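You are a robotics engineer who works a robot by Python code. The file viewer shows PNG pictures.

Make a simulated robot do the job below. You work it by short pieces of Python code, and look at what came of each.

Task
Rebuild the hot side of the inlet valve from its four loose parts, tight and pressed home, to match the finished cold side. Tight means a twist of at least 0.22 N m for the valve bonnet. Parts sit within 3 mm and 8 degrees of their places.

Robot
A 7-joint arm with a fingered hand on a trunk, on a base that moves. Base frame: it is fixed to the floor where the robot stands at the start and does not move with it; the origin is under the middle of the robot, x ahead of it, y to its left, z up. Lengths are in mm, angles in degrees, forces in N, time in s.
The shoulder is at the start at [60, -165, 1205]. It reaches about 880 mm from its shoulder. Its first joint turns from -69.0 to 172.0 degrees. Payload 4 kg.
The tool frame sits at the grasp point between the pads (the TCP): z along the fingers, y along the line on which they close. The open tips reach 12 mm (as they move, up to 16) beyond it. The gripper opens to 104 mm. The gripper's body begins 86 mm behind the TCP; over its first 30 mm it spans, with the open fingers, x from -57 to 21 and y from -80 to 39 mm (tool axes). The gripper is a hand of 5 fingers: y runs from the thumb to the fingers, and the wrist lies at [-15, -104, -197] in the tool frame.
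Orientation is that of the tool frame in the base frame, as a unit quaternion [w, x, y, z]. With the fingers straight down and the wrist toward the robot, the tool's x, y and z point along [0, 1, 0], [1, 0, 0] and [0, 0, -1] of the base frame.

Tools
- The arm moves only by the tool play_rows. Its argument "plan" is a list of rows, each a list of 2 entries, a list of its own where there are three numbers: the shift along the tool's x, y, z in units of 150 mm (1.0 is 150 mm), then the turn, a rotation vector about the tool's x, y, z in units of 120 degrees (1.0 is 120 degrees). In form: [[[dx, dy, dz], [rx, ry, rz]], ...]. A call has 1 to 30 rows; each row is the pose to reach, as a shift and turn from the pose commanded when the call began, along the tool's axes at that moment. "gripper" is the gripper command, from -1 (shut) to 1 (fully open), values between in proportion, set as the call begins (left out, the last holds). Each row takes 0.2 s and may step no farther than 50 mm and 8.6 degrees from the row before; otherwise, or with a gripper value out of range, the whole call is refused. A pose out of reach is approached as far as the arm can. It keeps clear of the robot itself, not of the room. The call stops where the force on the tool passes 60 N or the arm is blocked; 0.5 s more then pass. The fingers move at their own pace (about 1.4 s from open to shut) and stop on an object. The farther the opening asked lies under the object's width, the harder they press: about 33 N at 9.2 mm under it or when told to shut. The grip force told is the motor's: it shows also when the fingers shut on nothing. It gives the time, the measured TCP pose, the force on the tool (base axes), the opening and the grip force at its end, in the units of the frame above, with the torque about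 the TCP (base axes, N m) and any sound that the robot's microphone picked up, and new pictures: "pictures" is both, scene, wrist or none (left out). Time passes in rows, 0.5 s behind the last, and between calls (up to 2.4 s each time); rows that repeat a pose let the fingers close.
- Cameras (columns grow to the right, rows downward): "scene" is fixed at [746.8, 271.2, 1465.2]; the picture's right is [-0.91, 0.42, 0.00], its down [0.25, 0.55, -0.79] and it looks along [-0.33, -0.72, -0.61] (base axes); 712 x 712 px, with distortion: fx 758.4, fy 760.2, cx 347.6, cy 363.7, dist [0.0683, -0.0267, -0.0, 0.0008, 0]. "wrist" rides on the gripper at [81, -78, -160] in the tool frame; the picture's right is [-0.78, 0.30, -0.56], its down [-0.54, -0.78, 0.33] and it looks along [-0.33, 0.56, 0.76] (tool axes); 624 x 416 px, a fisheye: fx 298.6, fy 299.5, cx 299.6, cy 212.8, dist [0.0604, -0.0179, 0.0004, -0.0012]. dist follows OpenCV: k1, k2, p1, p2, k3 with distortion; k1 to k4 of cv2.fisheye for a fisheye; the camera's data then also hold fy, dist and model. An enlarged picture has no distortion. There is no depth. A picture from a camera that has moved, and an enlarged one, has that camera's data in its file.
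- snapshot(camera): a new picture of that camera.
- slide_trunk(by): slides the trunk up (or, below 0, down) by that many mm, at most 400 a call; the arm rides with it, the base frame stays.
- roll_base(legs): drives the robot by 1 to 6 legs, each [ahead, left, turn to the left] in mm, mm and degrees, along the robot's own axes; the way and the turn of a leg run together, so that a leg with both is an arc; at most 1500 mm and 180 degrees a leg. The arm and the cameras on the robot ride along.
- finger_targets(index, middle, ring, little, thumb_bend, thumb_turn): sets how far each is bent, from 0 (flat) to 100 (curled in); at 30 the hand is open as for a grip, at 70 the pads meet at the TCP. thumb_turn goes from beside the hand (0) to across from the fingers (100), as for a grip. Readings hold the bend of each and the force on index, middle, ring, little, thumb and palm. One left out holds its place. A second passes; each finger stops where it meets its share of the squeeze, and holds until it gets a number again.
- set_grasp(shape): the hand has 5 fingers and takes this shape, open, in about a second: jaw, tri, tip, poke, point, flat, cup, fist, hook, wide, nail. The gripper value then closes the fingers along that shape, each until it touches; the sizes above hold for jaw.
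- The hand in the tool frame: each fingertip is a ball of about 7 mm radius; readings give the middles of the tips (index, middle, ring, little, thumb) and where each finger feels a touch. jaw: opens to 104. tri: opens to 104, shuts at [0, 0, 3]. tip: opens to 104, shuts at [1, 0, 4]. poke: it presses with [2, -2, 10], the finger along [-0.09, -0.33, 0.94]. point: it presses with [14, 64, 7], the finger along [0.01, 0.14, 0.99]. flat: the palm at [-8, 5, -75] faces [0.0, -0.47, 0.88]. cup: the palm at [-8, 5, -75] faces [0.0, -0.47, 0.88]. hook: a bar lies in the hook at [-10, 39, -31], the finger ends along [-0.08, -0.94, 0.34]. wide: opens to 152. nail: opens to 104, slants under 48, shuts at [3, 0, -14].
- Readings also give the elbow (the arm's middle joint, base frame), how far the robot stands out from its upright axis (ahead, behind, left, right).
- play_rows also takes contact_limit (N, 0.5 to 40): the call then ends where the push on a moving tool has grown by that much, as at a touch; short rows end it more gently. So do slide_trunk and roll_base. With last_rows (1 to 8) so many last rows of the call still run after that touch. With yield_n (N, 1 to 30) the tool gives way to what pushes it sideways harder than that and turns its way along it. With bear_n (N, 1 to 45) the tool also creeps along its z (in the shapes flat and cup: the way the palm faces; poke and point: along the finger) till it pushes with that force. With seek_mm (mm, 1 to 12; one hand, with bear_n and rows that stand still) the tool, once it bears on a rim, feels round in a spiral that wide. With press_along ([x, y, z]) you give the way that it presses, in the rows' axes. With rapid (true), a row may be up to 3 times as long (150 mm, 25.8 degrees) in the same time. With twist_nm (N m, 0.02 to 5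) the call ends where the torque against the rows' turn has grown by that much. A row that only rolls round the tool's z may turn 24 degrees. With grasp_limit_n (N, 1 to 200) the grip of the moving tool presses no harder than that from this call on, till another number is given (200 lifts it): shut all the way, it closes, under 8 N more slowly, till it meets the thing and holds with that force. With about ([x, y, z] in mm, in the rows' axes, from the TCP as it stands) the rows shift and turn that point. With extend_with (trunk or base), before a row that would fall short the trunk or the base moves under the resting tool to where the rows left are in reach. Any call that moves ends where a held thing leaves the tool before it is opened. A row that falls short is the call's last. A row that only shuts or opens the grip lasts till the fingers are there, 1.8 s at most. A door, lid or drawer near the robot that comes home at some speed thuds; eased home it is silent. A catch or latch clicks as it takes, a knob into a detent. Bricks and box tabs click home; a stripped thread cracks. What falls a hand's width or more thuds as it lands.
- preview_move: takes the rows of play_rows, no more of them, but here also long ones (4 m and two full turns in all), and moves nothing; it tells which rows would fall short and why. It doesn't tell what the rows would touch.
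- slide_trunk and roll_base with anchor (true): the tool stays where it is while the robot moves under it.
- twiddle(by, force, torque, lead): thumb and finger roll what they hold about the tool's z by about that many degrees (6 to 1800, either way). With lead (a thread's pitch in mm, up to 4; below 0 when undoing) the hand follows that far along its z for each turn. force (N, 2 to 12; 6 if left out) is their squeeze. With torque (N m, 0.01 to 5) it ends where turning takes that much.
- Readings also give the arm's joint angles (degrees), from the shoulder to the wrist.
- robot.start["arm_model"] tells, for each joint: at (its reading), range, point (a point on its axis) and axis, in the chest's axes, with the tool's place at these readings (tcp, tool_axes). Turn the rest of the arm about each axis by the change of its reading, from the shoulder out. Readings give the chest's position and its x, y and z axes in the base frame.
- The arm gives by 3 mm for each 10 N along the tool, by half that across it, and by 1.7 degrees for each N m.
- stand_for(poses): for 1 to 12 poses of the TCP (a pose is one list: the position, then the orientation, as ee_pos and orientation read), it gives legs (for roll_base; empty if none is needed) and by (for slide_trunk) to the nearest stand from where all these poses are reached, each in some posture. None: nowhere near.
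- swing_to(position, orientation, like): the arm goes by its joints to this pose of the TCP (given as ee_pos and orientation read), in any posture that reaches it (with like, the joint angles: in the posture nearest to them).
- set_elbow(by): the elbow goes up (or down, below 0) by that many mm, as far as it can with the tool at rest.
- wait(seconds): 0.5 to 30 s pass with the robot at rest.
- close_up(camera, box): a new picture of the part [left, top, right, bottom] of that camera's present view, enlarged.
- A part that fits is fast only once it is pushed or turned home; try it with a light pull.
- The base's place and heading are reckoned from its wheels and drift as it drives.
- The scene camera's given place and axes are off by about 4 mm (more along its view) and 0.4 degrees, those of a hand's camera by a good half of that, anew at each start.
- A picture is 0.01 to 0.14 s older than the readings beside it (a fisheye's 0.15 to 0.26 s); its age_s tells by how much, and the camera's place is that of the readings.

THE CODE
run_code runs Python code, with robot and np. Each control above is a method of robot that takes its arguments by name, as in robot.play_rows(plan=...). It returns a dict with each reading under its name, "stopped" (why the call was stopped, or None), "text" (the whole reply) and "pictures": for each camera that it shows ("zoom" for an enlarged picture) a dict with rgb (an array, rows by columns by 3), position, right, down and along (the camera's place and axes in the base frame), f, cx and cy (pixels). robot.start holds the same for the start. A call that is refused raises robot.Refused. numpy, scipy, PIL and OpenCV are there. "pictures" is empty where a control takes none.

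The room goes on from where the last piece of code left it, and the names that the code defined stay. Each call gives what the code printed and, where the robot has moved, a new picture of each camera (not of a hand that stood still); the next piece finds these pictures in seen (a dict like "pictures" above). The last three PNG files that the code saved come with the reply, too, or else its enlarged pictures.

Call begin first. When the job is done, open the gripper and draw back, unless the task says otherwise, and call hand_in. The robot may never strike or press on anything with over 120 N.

Request:
begin()

```text
The code runs in /workdir/runs/start0.
t: 0.0
ee_pos: [409.3, -324.5, 1157.4]
orientation: [-0.001, 0.707, 0.708, 0.001]
wrist_force: [-0.5, 0.4, 0.5]
moment: [0.01, -0.02, 0.01]
width: 103.8
grasp_force: 0.1
shape: jaw
bend: [30.0, 30.0, 30.0, 30.0, 30.0, 97.0]
finger forces: [0.0, 0.0, 0.0, 0.1, 0.1, 0.0]
fingertips: [[5.8, 57.8, 2.7], [-11.0, 58.7, 4.1], [-27.7, 59.0, -0.1], [-42.3, 56.6, -19.0], [-0.6, -59.3, 2.1]]
joint angles: [25.7, 116.5, -9.6, 126.5, 100.1, -57.8, 33.9]
elbow: [11.8, -470.8, 1346.6]
trunk travel left (down, up): [-700.0, 210.0]
robot x, y, heading: [-1.9, 0.6, 0.2]
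stands out: [485.0, 240.0, 240.0, 555.0]
chest position: [0.9, -4.2, 1205.5]
chest axes: [[1.0, 0.0, -0.0008], [0.0, 1.0, 0.0036], [0.0008, -0.0036, 1.0]]
at 0 s; pictures: scene, wrist
```

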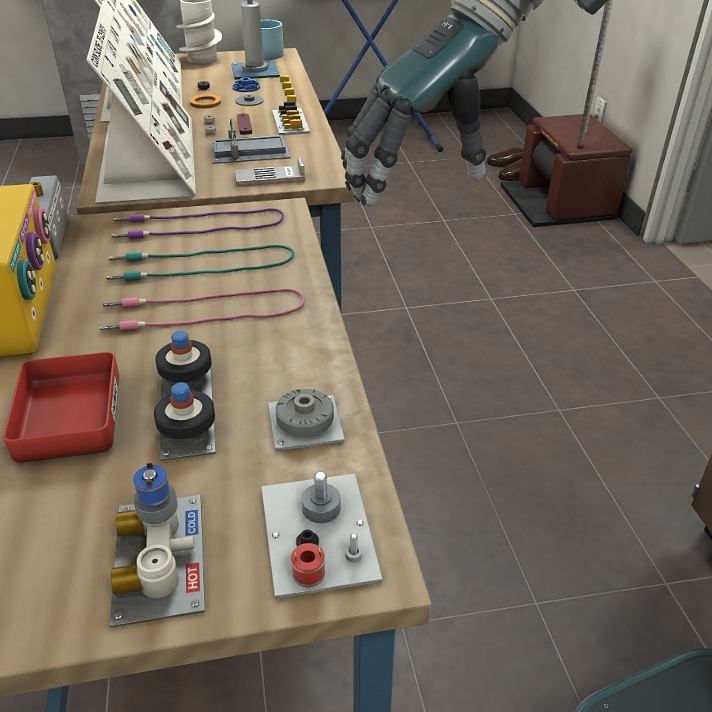

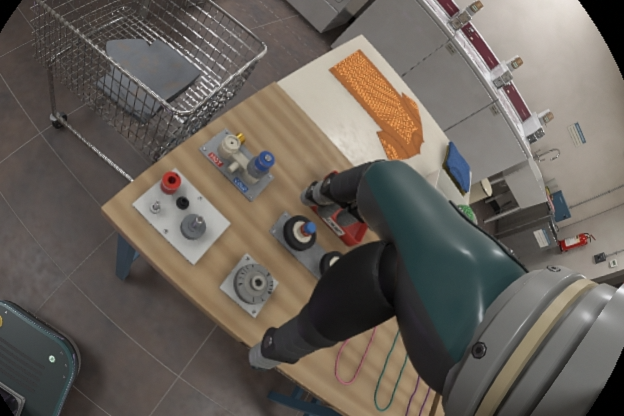

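```python
from PIL import Image
import cv2, time
print(robot.start.keys())
print(robot.start['arm_model'])
for k,v in robot.start['pictures'].items():
    print(k,{a:b for a,b in v.items() if a!='rgb'})
r=robot.close_up(camera='scene',box=[90,450,230,630])
Image.fromarray(r['pictures']['zoom']['rgb']).save('a.png')
print({a:b for a,b in r['pictures']['zoom'].items() if a!='rgb'})
r=robot.close_up(camera='scene',box=[250,460,390,600])
Image.fromarray(r['pictures']['zoom']['rgb']).save('b.png')
```

```text
dict_keys(['stopped', 'text', 't', 'ee_pos', 'orientation', 'wrist_force', 'moment', 'width', 'grasp_force', 'shape', 'bend', 'finger forces', 'fingertips', 'joint angles', 'elbow', 'trunk travel left (down, up)', 'robot x, y, heading', 'stands out', 'chest position', 'chest axes', 'pictures', 'arm_model'])
{'at': [25.7, 116.52, -9.58, 126.5, 100.11, -57.82, 33.92], 'range': [[-66.0, 170.0], [-23.0, 147.0], [-147.0, 147.0], [2.0, 144.0], [-164.0, 164.0], [-115.0, 115.0], [-172.0, 172.0]], 'point': [[59.0, -90.6, 0.3], [59.0, -160.6, 0.5], [39.2, -251.8, 41.9], [12.1, -465.8, 144.3], [110.6, -432.7, 153.8], [302.4, -329.9, 152.9], [335.5, -330.1, 109.0]], 'axis': [[0.0, -1.0, 0.0036], [-0.9007, -0.0016, -0.4344], [-0.194, -0.8933, 0.4054], [-0.2333, 0.4434, 0.8654], [0.8814, 0.4724, -0.0044], [0.4454, -0.8277, 0.3414], [0.6028, -0.0047, -0.7979]], 'slides': [False, False, False, False, False, False, False], 'tcp': [407.0, -316.1, -44.3], 'tool_axes': [[-0.0001, 1.0, -0.006], [1.0, 0.0001, 0.0012], [0.0012, -0.006, -1.0]]}
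scene {'position': array([ 746.8,  271.2, 1465.2]), 'right': array([-0.9092,  0.4164,  0.    ]), 'down': array([ 0.2534,  0.5533, -0.7935]), 'along': array([-0.3304, -0.7214, -0.6086]), 'f': 758.4, 'cx': 347.6, 'cy': 363.7, 'fy': 760.2, 'dist': array([ 0.0683, -0.0267, -0.    ,  0.0008,  0.    ]), 'model': 'radial', 'age_s': 0.072}
wrist {'position': array([ 331.5, -243.8, 1318. ]), 'right': array([ 0.2968, -0.7758,  0.5569]), 'down': array([-0.7767, -0.5354, -0.3318]), 'along': array([ 0.5557, -0.3341, -0.7614]), 'f': 298.6, 'cx': 299.6, 'cy': 212.8, 'fy': 299.5, 'dist': array([ 0.0604, -0.0179,  0.0004, -0.0012]), 'model': 'fisheye', 'age_s': 0.187}
{'position': array([ 746.8,  271.2, 1465.2]), 'right': array([-0.9092,  0.4164,  0.    ]), 'down': array([ 0.2534,  0.5533, -0.7935]), 'along': array([-0.3304, -0.7214, -0.6086]), 'f': 3036.1, 'cx': 1101.2, 'cy': -342.0, 'age_s': 0.072}
at 0 s; pictures: a.png, b.png
```

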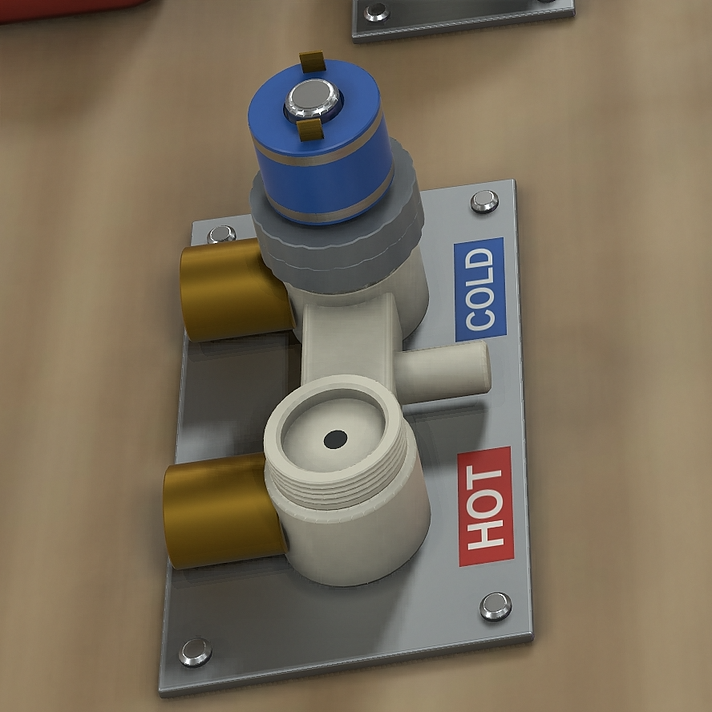

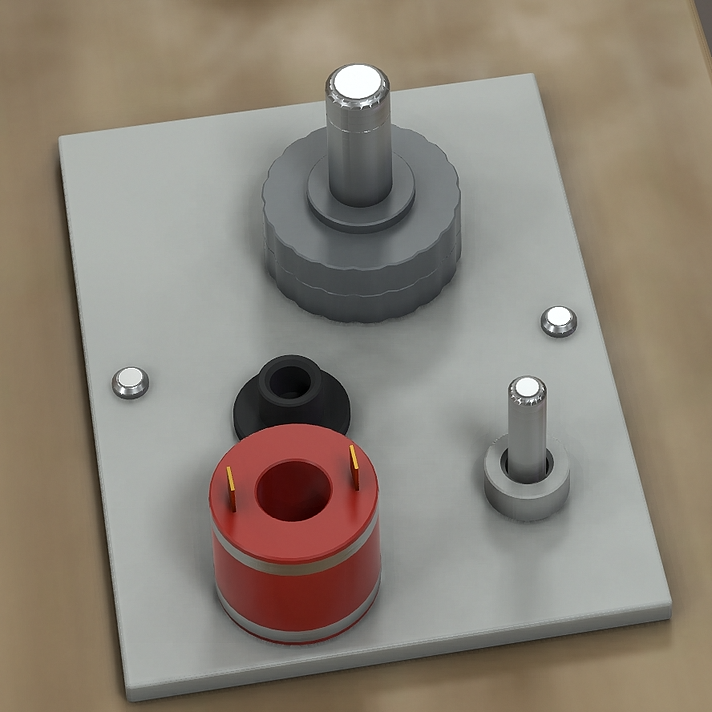

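```python
from scipy.spatial.transform import Rotation as Rot
from scipy.optimize import least_squares
def ray(c,u,v):
    fx=c['f']; fy=c.get('fy',fx)
    m=c.get('model',None)
    if m=='radial':
        K=np.array([[fx,0,c['cx']],[0,fy,c['cy']],[0,0,1]])
        p=cv2.undistortPoints(np.array([[[u,v]]],float),K,np.array(c['dist'],float))[0,0]
    elif m=='fisheye':
        K=np.array([[fx,0,c['cx']],[0,fy,c['cy']],[0,0,1]])
        p=cv2.fisheye.undistortPoints(np.array([[[u,v]]],float),K,np.array(c['dist'],float))[0,0]
    else:
        p=[(u-c['cx'])/fx,(v-c['cy'])/fy]
    d=np.array(c['right'])*p[0]+np.array(c['down'])*p[1]+np.array(c['along'])
    return np.array(c['position'],float),d/np.linalg.norm(d)
def proj(c,P):
    P=np.atleast_2d(np.array(P,float))-c['position']
    X=np.stack([P@c['right'],P@c['down'],P@c['along']],1)
    fx=c['f']; fy=c.get('fy',fx); m=c.get('model',None)
    K=np.array([[fx,0,c['cx']],[0,fy,c['cy']],[0,0,1]])
    if m=='radial':
        return cv2.projectPoints(X,np.zeros(3),np.zeros(3),K,np.array(c['dist'],float))[0][:,0]
    if m=='fisheye':
        return cv2.fisheye.projectPoints(X[None],np.zeros(3),np.zeros(3),K,np.array(c['dist'],float))[0][0]
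    return np.stack([X[:,0]/X[:,2]*fx+c['cx'],X[:,1]/X[:,2]*fy+c['cy']],1)
def onz(c,u,v,z):
    o,d=ray(c,u,v); return o+d*(z-o[2])/d[2]
def tri(*rs):
    A=np.zeros((3,3));b=np.zeros(3)
    for o,d in rs:
        M=np.eye(3)-np.outer(d,d);A+=M;b+=M@o
    p=np.linalg.solve(A,b)
    return p,[float(np.linalg.norm(np.cross(p-o,d))) for o,d in rs]
def zoom(cam,box,name=None):
    z=robot.close_up(camera=cam,box=[int(round(b)) for b in box])['pictures']['zoom']
    if name: Image.fromarray(z['rgb']).save(name)
    return z
np.set_printoptions(precision=2,suppress=True,linewidth=150)
S0=robot.start['pictures']['scene'];W0=robot.start['pictures']['wrist']
zs1=zoom('scene',[90,450,230,630]); zs2=zoom('scene',[250,460,390,600])
zw1=zoom('wrist',[190,115,290,205],'a.png'); zw2=zoom('wrist',[125,160,240,270],'b.png')
print(zw1['rgb'].shape,zw2['rgb'].shape)
```

```text
(624, 624, 3) (624, 624, 3)
at 0 s; pictures: a.png, b.png
```

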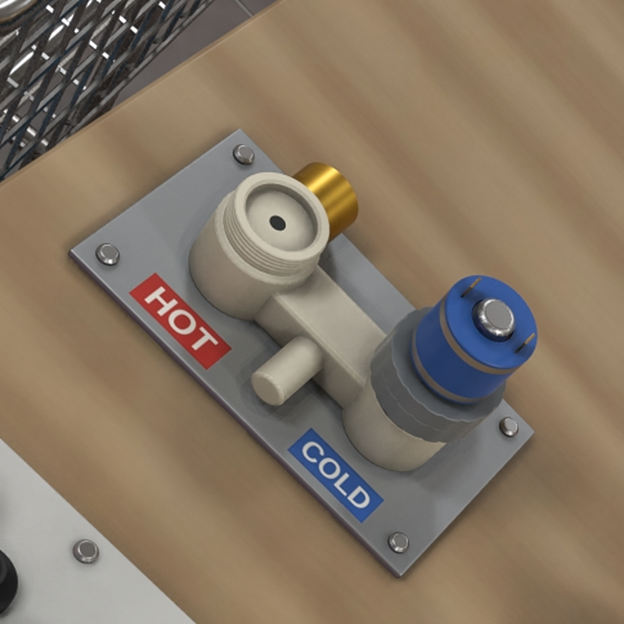

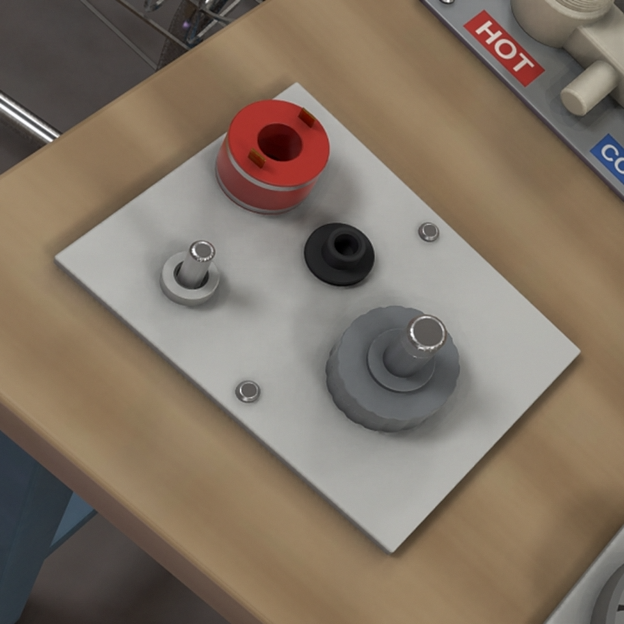

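```python
pairs={
'hot hole':((zs1,336,439),(zw1,277.5,223)),
'cold tube top':((zs1,311,94),(zw1,497,316)),
'screw hot/brass':((zs1,195,649),(zw1,244.5,153)),
'screw hot/label':((zs1,496,603),(zw1,108.5,253)),
'screw cold/label':((zs1,485,198),(zw1,399.5,541)),
'screw cold/brass':((zs1,221,233),(zw1,510,425)),
'bonnet top':((zs2,358,81),(zw2,427,332)),
'plunger top':((zs2,527,387),(zw2,203,250)),
'coil top':((zs2,294,490),(zw2,280,142)),
'dia top':((zs2,290,379),(zw2,346,243)),
'tray screw1':((zs2,130,377),(zw2,429.5,230.5)),
'tray screw2':((zs2,559,316),(zw2,248,390)),
'tray c1':((zs2,59,137),(zw2,580,351)),
'tray c2':((zs2,533,73),(zw2,392,551)),
'tray c3':((zs2,671,601),(zw2,55,258)),
'tray c4':((zs2,127,686),(zw2,296,83)),
}
for k,(a,b) in pairs.items():
    print(k,*tri(ray(*a),ray(*b)))
```

```text
hot hole [ 721.3  -256.19  843.25] [3.7152093406281175, 3.7152093406282005]
cold tube top [ 702.89 -327.1   892.8 ] [3.1965929025648734, 3.1965929025647326]
screw hot/brass [ 766.77 -234.58  809.98] [3.445685826017287, 3.445685826017169]
screw hot/label [ 695.32 -217.17  809.46] [4.001930396319448, 4.00193039631923]
screw cold/label [ 661.27 -348.97  813.04] [4.23339092136694, 4.233390921367012]
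screw cold/brass [ 732.51 -366.28  813.45] [3.602020506483541, 3.6020205064835427]
bonnet top [ 533.11 -277.63  863.62] [5.100588895935037, 5.100588895934884]
plunger top [ 527.67 -203.79  840.53] [5.327844383526755, 5.327844383526764]
coil top [ 579.63 -202.31  836.55] [4.916121202669496, 4.916121202669619]
dia top [ 565.66 -239.89  822.93] [4.964972318192306, 4.964972318192428]
tray screw1 [ 593.64 -262.68  812.87] [4.780027646658906, 4.780027646658672]
tray screw2 [ 502.96 -240.45  812.02] [5.564420873465115, 5.56442087346509]
tray c1 [ 583.61 -336.83  811.87] [4.899764448341765, 4.899764448341782]
tray c2 [ 476.77 -310.69  811.46] [6.028334239231754, 6.028334239231409]
tray c3 [ 512.7  -165.95  806.98] [5.367154621320824, 5.367154621320818]
tray c4 [ 620.41 -192.09  807.97] [4.366661361411609, 4.36666136141159]
at 0 s; pictures: none, as the robot has not moved
```

```python
last=robot.start
def Rq(q): return Rot.from_quat([q[1],q[2],q[3],q[0]])
def qR(R):
    q=R.as_quat(); return [q[3],q[0],q[1],q[2]]
RD=Rot.from_matrix(np.array([[0,1,0],[1,0,0],[0,0,-1]],float).T)
def down(yaw=0): return Rot.from_euler('z',yaw,degrees=True)*RD
def pose(): return np.array(last['ee_pos'],float),Rq(last['orientation'])
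def yaw_of(R):
    y=R.apply([0,1,0]); return np.degrees(np.arctan2(y[1],y[0]))
def show(r,full=False):
    R=Rq(r['orientation'])
    print('t',r['t'],'pos',r['ee_pos'],'yaw %.1f'%yaw_of(R),'z',R.apply([0,0,1]).round(3).tolist(),'F',r['wrist_force'],'M',r['moment'],'w',r['width'],'g',r['grasp_force'],'stop',r['stopped'])
    if full: print(r['text'])
def do(name,full=False,**kw):
    global last
    r=getattr(robot,name)(**kw); last=r; show(r,full); return r
def rows_to(p,R,step=30,astep=6,p0=None,R0=None):
    if p0 is None: p0,R0=pose()
    d=R0.inv().apply(np.array(p,float)-p0); rv=np.degrees((R0.inv()*R).as_rotvec())
    n=max(1,int(np.ceil(np.linalg.norm(d)/step)),int(np.ceil(np.linalg.norm(rv)/astep)))
    return [[(d*(i/n)/150).tolist(),(rv*(i/n)/120).tolist()] for i in range(1,n+1)]
def goto(p,R=None,step=30,astep=6,hold=1,full=False,**kw):
    if R is None: R=pose()[1]
    rows=rows_to(p,R,step,astep)
    assert len(rows)+hold<=30,len(rows)
    rows+= [rows[-1]]*hold
    return do('play_rows',full=full,plan=rows,**kw)
def snap(cam='wrist',name=None):
    c=robot.snapshot(camera=cam)['pictures'][cam]
    if name: Image.fromarray(c['rgb']).save(name)
    return c
def zoomP(cam,P,half,name=None,c=None):
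    if c is None: c=snap(cam)
    u,v=proj(c,P)[0]
    H,Wd=c['rgb'].shape[:2]
    u=min(max(u,half),Wd-half); v=min(max(v,half),H-half)
    return zoom(cam,[u-half,v-half,u+half,v+half],name)
do('set_grasp',shape='tip',full=True)
goto([560,-250,980],down(0),full=True)
```

```text
t 0.9 pos [409.4, -324.5, 1157.8] yaw 0.1 z [-0.001, 0.001, -1.0] F [0.2, 0.1, 0.5] M [0.01, 0.0, 0.03] w 103.1 g 0.0 stop None
t: 0.9
ee_pos: [409.4, -324.5, 1157.8]
orientation: [-0.001, 0.707, 0.708, 0.0]
wrist_force: [0.2, 0.1, 0.5]
moment: [0.01, 0.0, 0.03]
width: 103.1
grasp_force: 0.0
shape: tip
bend: [31.0, 90.0, 92.0, 92.0, 30.0, 97.0]
finger forces: [0.0, 0.0, 0.1, 0.0, 0.0, 0.1]
fingertips: [[-0.1, 57.2, 2.8], [-9.3, -4.8, -41.4], [-24.7, -7.7, -50.6], [-36.3, -8.2, -55.6], [-0.6, -59.3, 2.1]]
joint angles: [25.6, 116.5, -9.5, 126.4, 100.2, -57.9, 33.9]
elbow: [11.8, -470.8, 1346.6]
trunk travel left (down, up): [-700.0, 210.0]
robot x, y, heading: [-1.9, 0.6, 0.2]
stands out: [476.0, 240.0, 240.0, 555.0]
chest position: [0.8, -4.2, 1205.5]
chest axes: [[1.0, 0.0, -0.0008], [0.0, 1.0, 0.0036], [0.0008, -0.0036, 1.0]]
t 3.5 pos [559.5, -250.1, 980.1] yaw 0.1 z [-0.001, 0.004, -1.0] F [-0.1, 0.1, -0.3] M [0.04, 0.02, 0.01] w 104.2 g 0.1 stop None
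t: 3.5
ee_pos: [559.5, -250.1, 980.1]
orientation: [-0.002, 0.707, 0.708, 0.001]
wrist_force: [-0.1, 0.1, -0.3]
moment: [0.04, 0.02, 0.01]
width: 104.2
grasp_force: 0.1
shape: tip
bend: [30.0, 93.0, 95.0, 96.0, 30.0, 97.0]
finger forces: [0.0, 0.0, 0.0, 0.0, 0.0, 0.0]
fingertips: [[-1.0, 57.3, 2.0], [-8.9, -4.2, -46.5], [-25.2, -6.4, -55.4], [-35.9, -8.9, -61.8], [0.0, -59.5, 1.5]]
joint angles: [-44.6, 131.1, 23.6, 111.3, 65.6, -33.0, 72.3]
elbow: [235.6, -415.6, 1356.8]
joints allow a turn about the tool's z of: [90.0, -10.0]
trunk travel left (down, up): [-700.0, 210.0]
robot x, y, heading: [-1.9, 0.6, 0.2]
stands out: [627.0, 240.0, 240.0, 501.0]
chest position: [2.6, -4.7, 1204.6]
chest axes: [[1.0, -0.0001, -0.0023], [0.0001, 1.0, 0.0032], [0.0023, -0.0032, 1.0]]
at 4 s; pictures: scene, wrist
```

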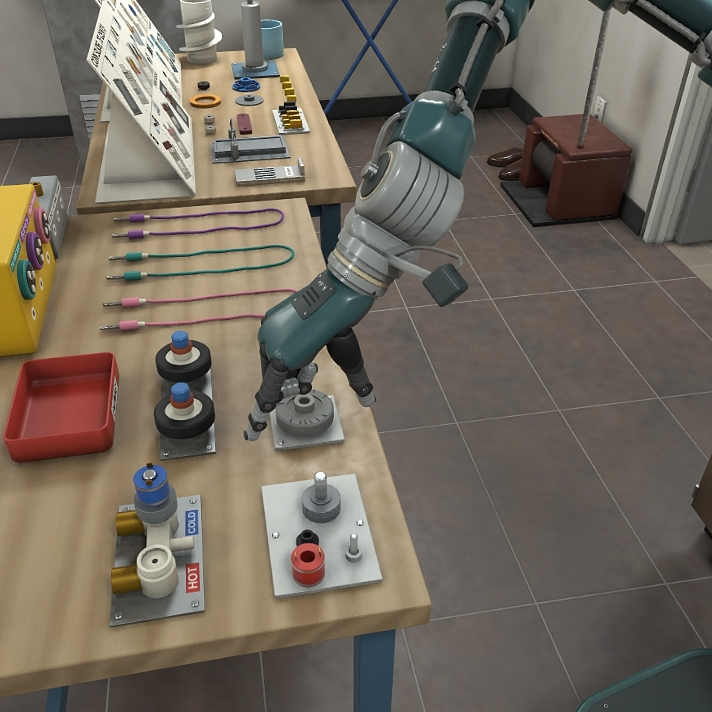

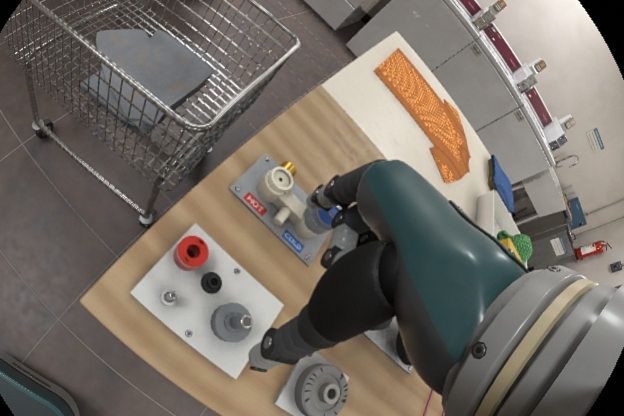

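```python
F={k:tri(ray(*a),ray(*b))[0] for k,(a,b) in pairs.items()}
feat=['hot hole','cold tube top','screw hot/brass','screw hot/label','screw cold/label','screw cold/brass','bonnet top','plunger top','coil top','dia top','tray screw1','tray screw2']
views=[]
def collect():
    c=snap('wrist'); p,R=pose()
    v={'p':p,'R':R,'c':c,'z':{}}
    for k in feat:
        u,w=proj(c,F[k])[0]
        if 20<u<604 and 20<w<396:
            v['z'][k]=zoomP('wrist',F[k],50,c=c)
    views.append(v); return v
t0=time.time()
do('wait',seconds=0.5)
collect(); print(time.time()-t0)
for p,yw in [([640,-300,960],0),([700,-300,960],-30),([600,-290,950],-60)]:
    print(robot.preview_move(plan=rows_to(p,down(yw)))['text'])
```

```text
t 4.0 pos [560.2, -250.3, 981.5] yaw 0.1 z [-0.001, 0.001, -1.0] F [0.2, 0.7, 0.9] M [-0.01, -0.01, -0.02] w 104.2 g 0.0 stop None
26.815943717956543
every row is in reach
fingertips at the last pose, as now bent (base frame): [[697.0, -299.0, 958.0], [635.0, -308.0, 1007.0], [632.0, -324.0, 1015.0], [631.0, -335.0, 1022.0], [579.0, -299.0, 958.0]]
every row is in reach
fingertips at the last pose, as now bent (base frame): [[749.0, -328.0, 958.0], [691.0, -305.0, 1007.0], [680.0, -317.0, 1015.0], [674.0, -326.0, 1022.0], [647.0, -269.0, 958.0]]
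every row is in reach
fingertips at the last pose, as now bent (base frame): [[628.0, -339.0, 948.0], [589.0, -290.0, 997.0], [574.0, -295.0, 1004.0], [564.0, -300.0, 1011.0], [569.0, -237.0, 947.0]]
at 4 s; pictures: scene, wrist, 022_zoom.png, 023_zoom.png, 024_zoom.png
```

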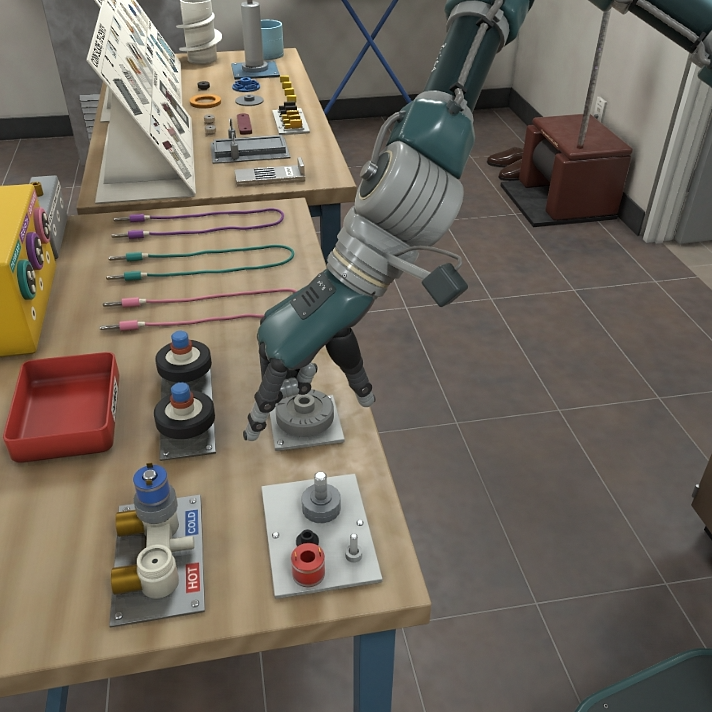

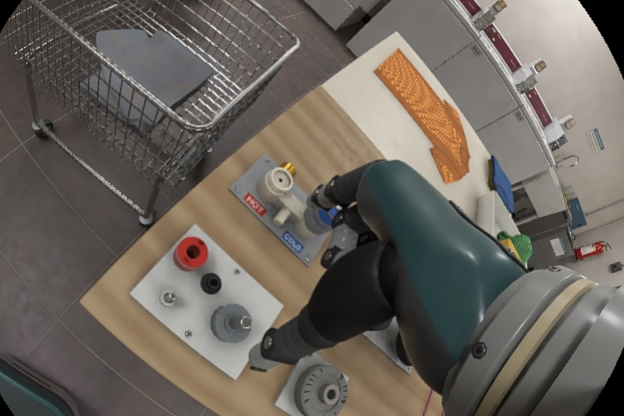

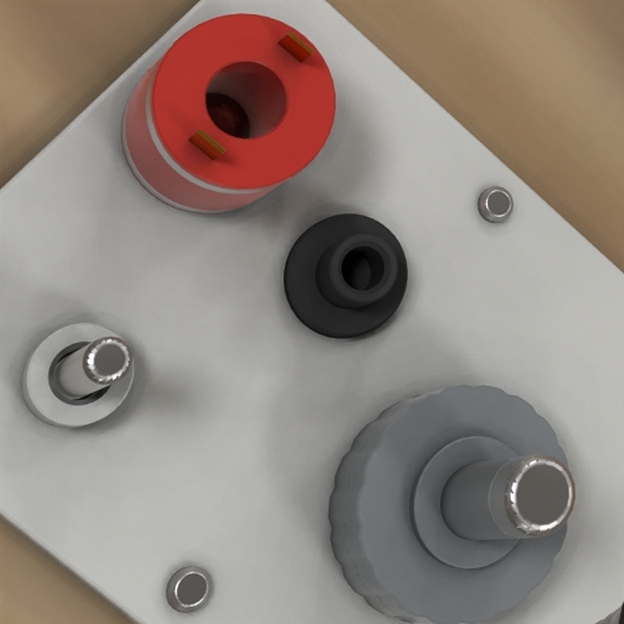

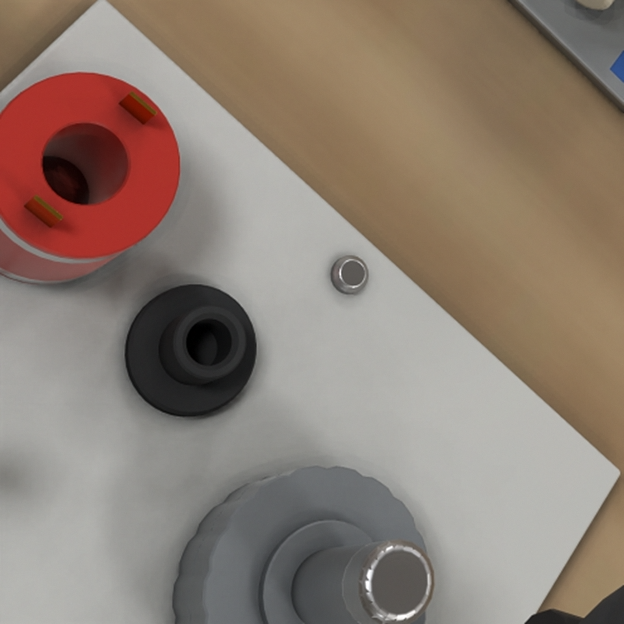

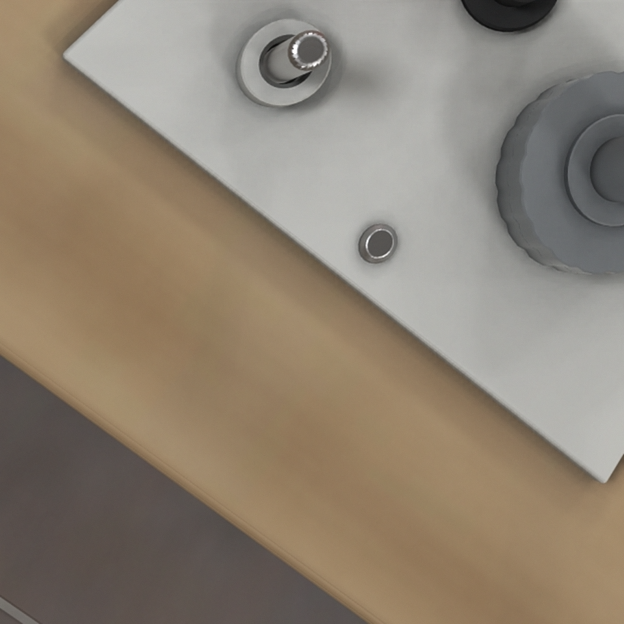

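```python
for p,yw in [([680,-290,960],0),([700,-290,960],-35),([600,-280,960],-65)]:
    goto(p,down(yw)); do('wait',seconds=1.0); v=collect(); print(last['joint angles'],len(v['z']))
    Image.fromarray(v['c']['rgb']).save('v%d.png'%len(views))
```

```text
t 6.3 pos [678.7, -289.5, 958.9] yaw 0.2 z [0.003, 0.0, -1.0] F [-0.1, -0.3, 0.0] M [0.01, 0.01, -0.01] w 104.2 g 0.1 stop None
t 7.3 pos [679.0, -289.1, 959.1] yaw 0.1 z [0.003, 0.0, -1.0] F [-1.3, -0.8, 0.5] M [0.02, -0.01, 0.01] w 104.2 g 0.1 stop None
[-61.3, 140.2, 30.7, 80.2, 95.2, -25.2, 40.8] 9
t 9.0 pos [697.3, -290.4, 963.0] yaw -34.1 z [0.006, 0.001, -1.0] F [0.3, -0.9, 0.0] M [0.01, -0.02, 0.01] w 104.2 g 0.0 stop None
t 10.0 pos [697.4, -290.2, 962.8] yaw -34.1 z [0.004, 0.0, -1.0] F [-0.2, 0.1, -0.2] M [0.01, 0.0, 0.0] w 104.2 g 0.1 stop None
[-65.3, 147.1, 36.0, 76.0, 79.7, -47.1, 85.1] 7
t 11.8 pos [599.0, -279.8, 959.3] yaw -64.9 z [-0.003, -0.003, -1.0] F [-0.6, 0.0, -0.6] M [0.02, 0.01, 0.02] w 104.2 g 0.0 stop None
t 12.8 pos [599.0, -279.7, 959.4] yaw -64.9 z [-0.003, -0.003, -1.0] F [0.1, 0.1, 0.1] M [0.0, -0.02, 0.03] w 104.2 g 0.1 stop None
[-61.3, 145.5, 37.4, 93.4, 77.8, -71.9, 121.9] 11
at 13 s; pictures: scene, wrist, v2.png, v3.png, v4.png
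```

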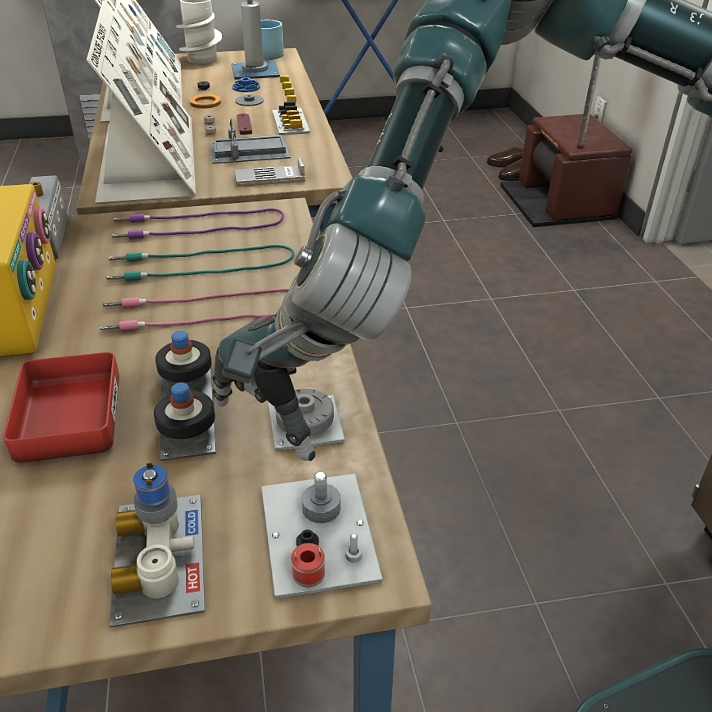

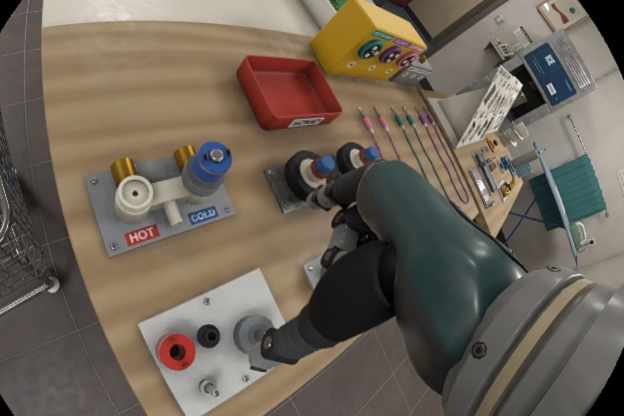

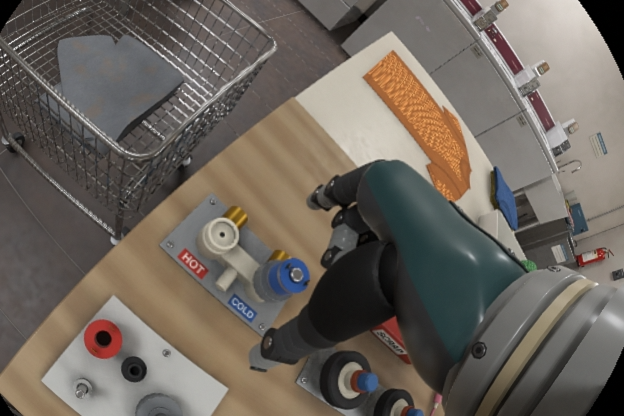

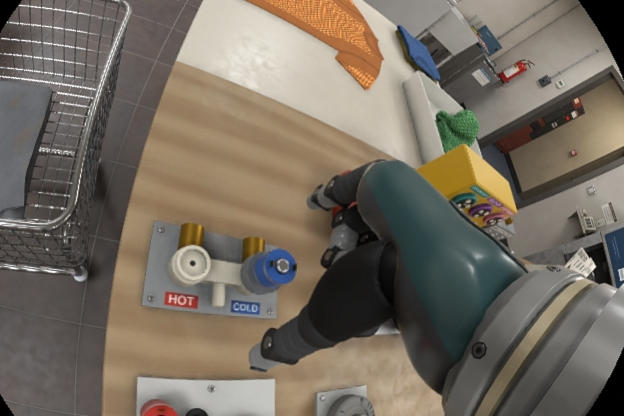

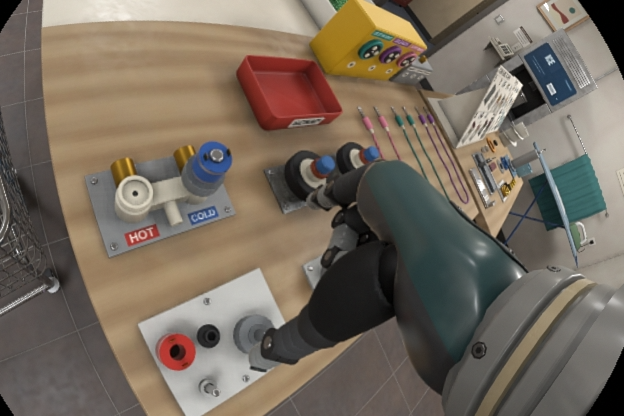

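```python
for p,yw in [([620,-230,965],-10),([600,-220,965],40),([660,-200,965],70)]:
    pv=robot.preview_move(plan=rows_to(p,down(yw)))['text']; print(pv.split('\n')[0])
    if not pv.startswith('every'): continue
    goto(p,down(yw)); do('wait',seconds=1.0); v=collect(); print(last['joint angles'],len(v['z']))
    Image.fromarray(v['c']['rgb']).save('v%d.png'%len(views))
```

```text
every row is in reach
t 15.2 pos [620.6, -229.6, 964.6] yaw -9.7 z [-0.003, -0.003, -1.0] F [-0.2, -0.2, 0.3] M [-0.04, -0.03, 0.01] w 104.2 g 0.1 stop None
t 16.2 pos [620.5, -229.6, 964.6] yaw -9.8 z [0.0, 0.0, -1.0] F [0.3, 0.5, 0.0] M [-0.02, -0.02, 0.0] w 104.2 g 0.1 stop None
[-58.5, 137.3, 36.9, 99.3, 66.8, -41.4, 79.1] 11
every row is in reach
t 18.7 pos [600.8, -220.2, 965.1] yaw 39.9 z [0.003, 0.005, -1.0] F [0.2, -0.1, 0.5] M [-0.03, -0.04, 0.02] w 104.2 g 0.1 stop None
t 19.7 pos [600.7, -220.3, 964.6] yaw 39.9 z [0.003, 0.005, -1.0] F [-1.2, 0.0, 0.0] M [-0.01, 0.04, 0.0] w 104.2 g 0.1 stop None
[-62.6, 128.0, 42.7, 92.1, 120.1, -29.1, -19.8] 12
would fall short: row 5, 6 (row 5: joint 1, 5 at its end (1 is at the shoulder); short by 8.0 mm and 4.0 degrees; another posture of the arm reaches the last pose; with extend_with the robot looks for a place from which the rows are in reach)
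at 20 s; pictures: scene, wrist, v5.png, v6.png
```

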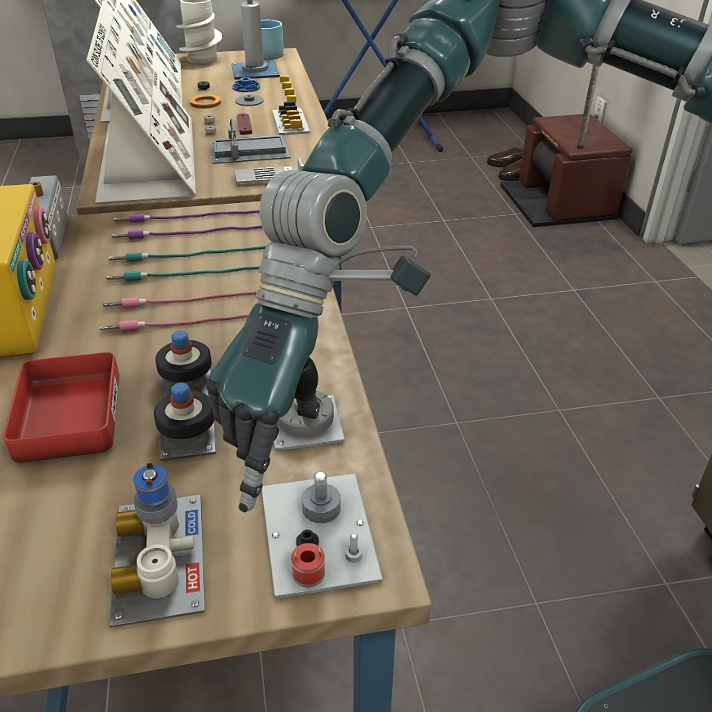

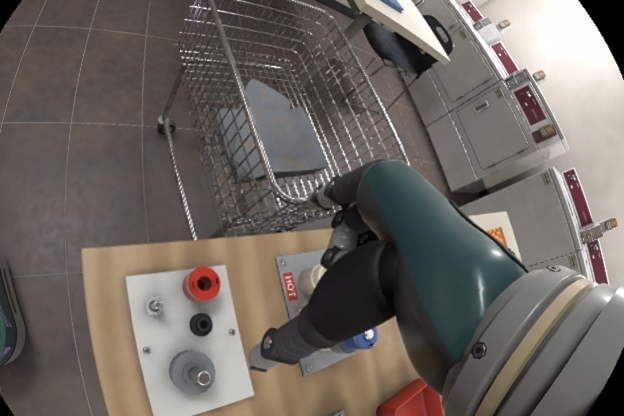

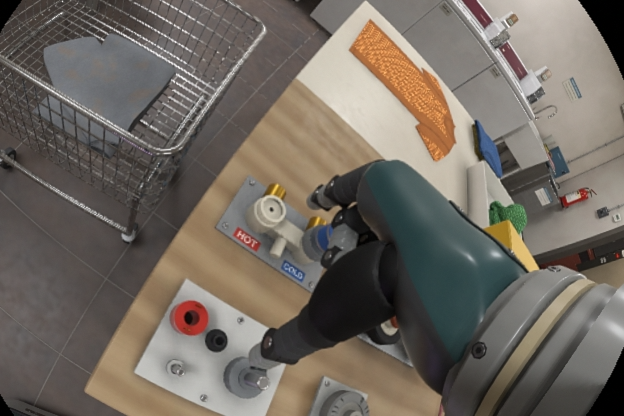

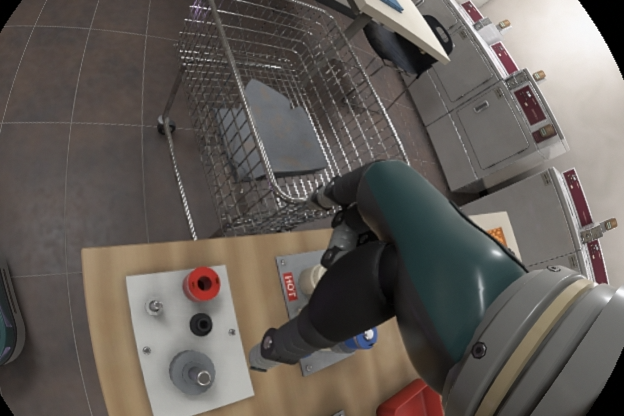

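```python
from PIL import ImageDraw
def ortho(c,P,half=15,res=0.15):
    n=int(2*half/res)
    g=(np.arange(n)-(n-1)/2)*res
    X,Y=np.meshgrid(g,-g)   # right = +x, up = +y
    pts=np.stack([X.ravel()+P[0],Y.ravel()+P[1],np.full(n*n,P[2])],1)
    uv=proj(c,pts).reshape(n,n,2).astype(np.float32)
    return cv2.remap(c['rgb'],uv[...,0],uv[...,1],cv2.INTER_CUBIC)
# first rough fit: wrist only start view gives bias; show montage
def montage(keys,getP,half=15,res=0.2,name='m.png',vs=None):
    vs=vs or views
    n=int(2*half/res)
    M=np.zeros((n*len(keys),n*len(vs),3),np.uint8)
    for i,k in enumerate(keys):
        for j,v in enumerate(vs):
            if k in v['z']:
                im=ortho(v['z'][k],getP(k,v),half,res).copy()
                cv2.drawMarker(im,(n//2,n//2),(0,255,0),cv2.MARKER_CROSS,9,1)
                M[i*n:(i+1)*n,j*n:(j+1)*n]=im
    Image.fromarray(M).save(name)
montage(feat[:6],lambda k,v:F[k],name='m1.png')
montage(feat[6:],lambda k,v:F[k],name='m2.png')
```

```text
at 20 s; pictures: m1.png, m2.png
```

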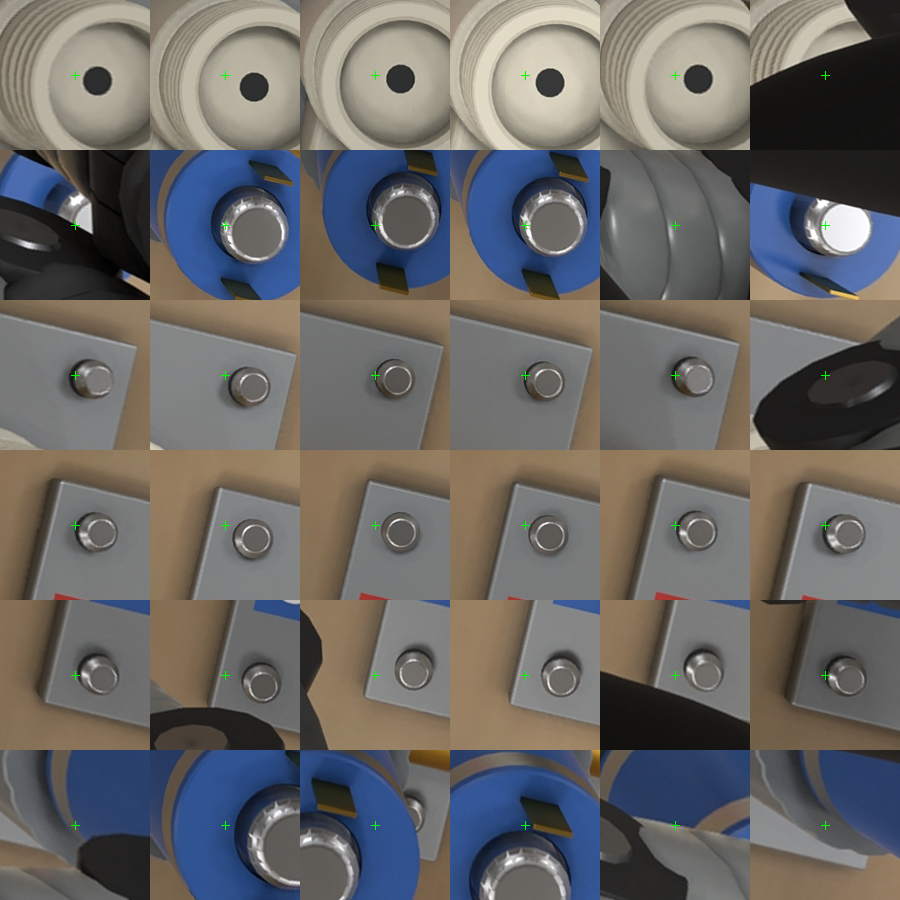

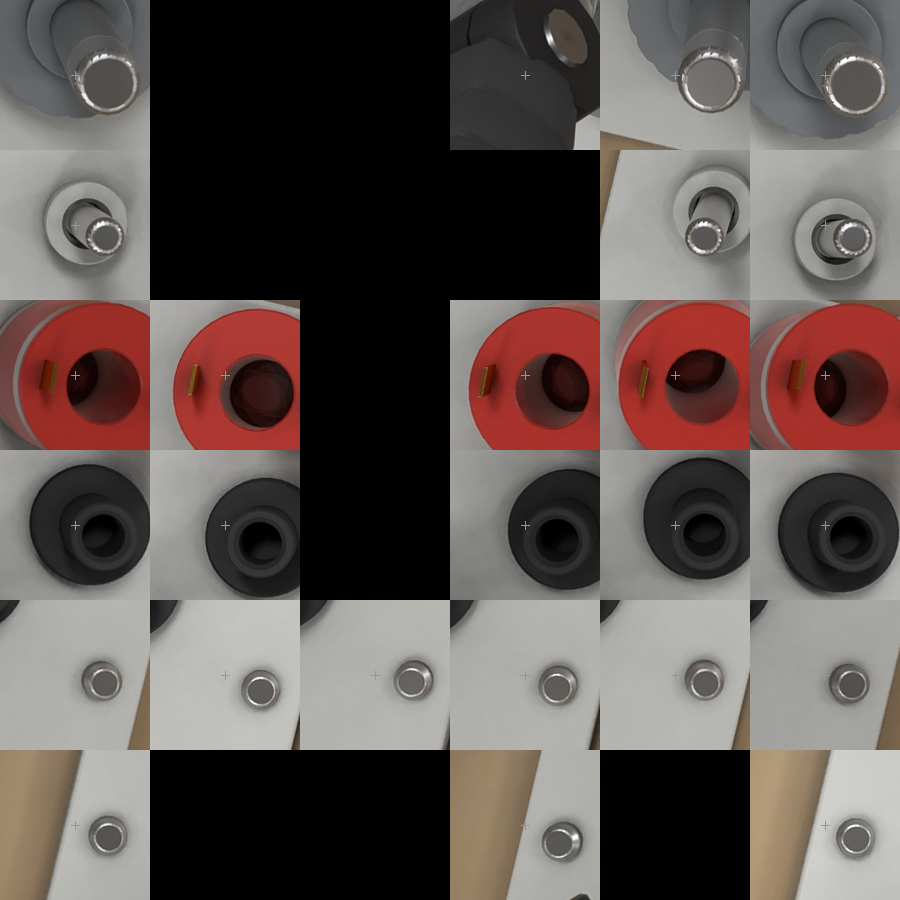

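```python
marks={
'hot hole':{0:(97.5,80.5),1:(254.5,87),2:(400.5,78.5),3:(550,82.5),4:(698,79)},
'cold tube top':{1:(257,232.5),2:(406.5,218),3:(555.5,225.5)},
'screw hot/brass':{0:(97,382),1:(251.5,387),2:(397,379.5),3:(546.5,382),4:(697.5,379)},
'screw hot/label':{0:(100,533),1:(254.5,540),2:(401.5,533),3:(549.5,536),4:(699.5,532),5:(848,534)},
'screw cold/label':{0:(101,678),1:(262,684),2:(414,672),3:(561.5,679),4:(705.5,672),5:(850,678)},
'bonnet top':{0:(107.5,82.5),4:(711,81.5),5:(855.5,83.5)},
'plunger top':{0:(105,236.5),4:(704,237),5:(852.5,237.5)},
'coil top':{0:(103.5,386),1:(257,392),3:(552.5,390),4:(702.5,386),5:(851,387.5)},
'dia top':{0:(104,536),1:(260.5,542),3:(557,540),4:(704.5,535),5:(851,538)},
'tray screw1':{0:(104.5,683),1:(261,692),2:(411,681.5),3:(556.5,687),4:(704.5,682),5:(852,685)},
'tray screw2':{0:(108.5,836.5),3:(560.5,844),5:(856,838.5)},
}
obs=[]
for k,m in marks.items():
    i=feat.index(k)%6
    for j,(u,v) in m.items():
        P=F[k]+np.array([(u-j*150-74.5)*0.2,-(v-i*150-74.5)*0.2,0])
        o=views[j]['z'][k]['position']
        obs.append((k,j,np.array(o,float),(P-o)/np.linalg.norm(P-o)))
keys=list(marks)
def corr_w(o,d,p,R,x):
    return o+R.apply(x[:3]), (R*Rot.from_rotvec(np.radians(x[3:6]))*R.inv()).apply(d)
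def corr_s(o,d,x):
    return o+x[:3], Rot.from_rotvec(np.radians(x[3:6])).apply(d)
nv=len(views)
def res(x,verbose=False):
    he=x[:6]; sc=x[6:12]; pv=x[12:12+6*nv].reshape(nv,6); Ps=x[12+6*nv:].reshape(-1,3)
    r=[]
    for k,j,o,d in obs:
        v=views[j]
        o2,d2=corr_w(o,d,v['p'],v['R'],he)
        Q=Rot.from_rotvec(np.radians(pv[j,3:])); o2=v['p']+Q.apply(o2-v['p'])+pv[j,:3]; d2=Q.apply(d2)
        r+=list(np.cross(Ps[keys.index(k)]-o2,d2)/0.12)
    for k in keys:
        o2,d2=corr_s(*ray(*pairs[k][0]),sc)
        r+=list(np.cross(Ps[keys.index(k)]-o2,d2)/0.3)
    r+=list(he[:3]/2.0)+list(he[3:]/0.25)+list(sc[:3]/4)+list(sc[3:]/0.4)
    r+=list((pv[:,:3]/0.3).ravel())+list((pv[:,3:]/0.1).ravel())
    return np.array(r)
x0=np.concatenate([np.zeros(12+6*nv)]+[F[k] for k in keys])
s=least_squares(res,x0)
HE=s.x[:6];SC=s.x[6:12]
cov=np.linalg.inv(s.jac.T@s.jac); sd=np.sqrt(np.diag(cov))
print('cost',s.cost,len(s.fun));print('HE',HE,sd[:6]);print('SC',SC,sd[6:12]);print(s.x[12:12+6*nv].reshape(nv,6))
G={k:s.x[12+6*nv:].reshape(-1,3)[i] for i,k in enumerate(keys)}
for i,k in enumerate(keys): print(k,G[k],sd[12+6*nv:].reshape(-1,3)[i])
```

```text
cost 47.80230734731521 231
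HE [ 0.49  0.15 -0.67  0.14  0.02  0.08] [0.54 0.5  1.84 0.09 0.1  0.13]
SC [-0.83 -8.06 -3.12  0.15 -0.21  0.75] [2.38 2.17 2.44 0.17 0.15 0.15]
[[-0.4  -0.24 -0.06 -0.    0.01  0.1 ]
 [-0.35  0.49 -0.51  0.08  0.03  0.03]
 [ 0.36 -0.52  0.99 -0.07 -0.01  0.03]
 [-0.04  0.21 -0.18  0.02  0.03 -0.13]
 [ 0.15  0.08 -0.18 -0.09  0.01 -0.05]
 [ 0.29  0.02 -0.05  0.06  0.06  0.01]]
hot hole [ 727.58 -258.22  839.92] [0.48 0.43 2.17]
cold tube top [ 710.36 -329.73  888.4 ] [0.46 0.52 2.14]
screw hot/brass [ 772.76 -236.31  806.85] [0.63 0.52 2.27]
screw hot/label [ 701.16 -219.18  806.61] [0.45 0.41 2.21]
screw cold/label [ 668.95 -352.53  806.94] [0.42 0.46 2.26]
bonnet top [ 539.54 -280.56  859.94] [0.32 0.35 2.12]
plunger top [ 533.03 -206.21  838.64] [0.36 0.37 2.11]
coil top [ 585.07 -204.63  834.53] [0.33 0.34 2.1 ]
dia top [ 571.4  -242.77  819.41] [0.32 0.32 2.14]
tray screw1 [ 599.73 -265.36  809.28] [0.31 0.32 2.18]
tray screw2 [ 508.8  -243.53  808.98] [0.39 0.38 2.19]
at 20 s; pictures: none, as the robot has not moved
```

```python
def cal(c,cam,p=None,R=None,pv=None):
    c=dict(c)
    if cam=='scene':
        Q=Rot.from_rotvec(np.radians(SC[3:])); c['position']=np.array(c['position'])+SC[:3]
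    else:
        if R is None: p,R=pose()
        Q=R*Rot.from_rotvec(np.radians(HE[3:]))*R.inv(); c['position']=np.array(c['position'])+R.apply(HE[:3])
        if pv is not None:
            Q2=Rot.from_rotvec(np.radians(pv[3:])); c['position']=p+Q2.apply(c['position']-p)+pv[:3]; Q=Q2*Q
    for a in ('right','down','along'): c[a]=Q.apply(c[a])
    return c
PV=s.x[12:12+6*nv].reshape(nv,6)
def vz(j,k): return cal(views[j]['z'][k],'wrist',views[j]['p'],views[j]['R'],PV[j])
def side(c,P,hw=30,z0=795,z1=900,res=0.125,grid=True):
    # vertical plane through P facing the camera
    h=np.array(P[:2])-c['position'][:2]; h/=np.linalg.norm(h); r=np.array([h[1],-h[0],0])
    a=np.arange(-hw,hw,res); z=np.arange(z1,z0,-res)
    A,Z=np.meshgrid(a,z)
    pts=np.stack([P[0]+A.ravel()*r[0],P[1]+A.ravel()*r[1],Z.ravel()],1)
    uv=proj(c,pts).reshape(len(z),len(a),2).astype(np.float32)
    im=cv2.remap(c['rgb'],uv[...,0],uv[...,1],cv2.INTER_CUBIC).copy()
    if grid:
        for zz in range(int(np.ceil(z0/5)*5),int(z1),5):
            y=int(round((z1-zz)/res)); cv2.line(im,(0,y),(12,y),(0,255,0),1); cv2.putText(im,str(zz),(14,y+4),0,0.35,(0,255,0),1)
        for aa in range(-int(hw//5)*5,int(hw),5):
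            x=int(round((aa+hw)/res)); cv2.line(im,(x,0),(x,10),(0,255,0),1); cv2.putText(im,str(aa),(x-6,22),0,0.35,(0,255,0),1)
    return im
def circ(c,im,P,r,col=(0,255,0)):
    t=np.linspace(0,2*np.pi,73)
    uv=proj(c,np.stack([P[0]+r*np.cos(t),P[1]+r*np.sin(t),np.full(73,P[2])],1))
    for q in uv[::2]: cv2.circle(im,(int(round(q[0]*16)),int(round(q[1]*16))),12,col,-1,cv2.LINE_AA,4)
def sv(im,name): Image.fromarray(im).save(name)
zsH=cal(zoom('scene',[95,510,215,630]),'scene'); zsC=cal(zoom('scene',[95,450,215,570]),'scene'); zsT=cal(zoom('scene',[265,465,385,590]),'scene')
sv(np.hstack([side(zsH,G['hot hole'],z0=780,z1=910,res=0.14),side(zsC,G['cold tube top'],z0=780,z1=910,res=0.14)]),'a.png')
sv(np.hstack([side(zsT,G[k],hw=hw,z0=780,z1=875,res=0.125) for k,hw in [('bonnet top',27),('plunger top',15),('coil top',22),('dia top',17)]]),'b.png')
```

```text
at 20 s; pictures: a.png, b.png
```

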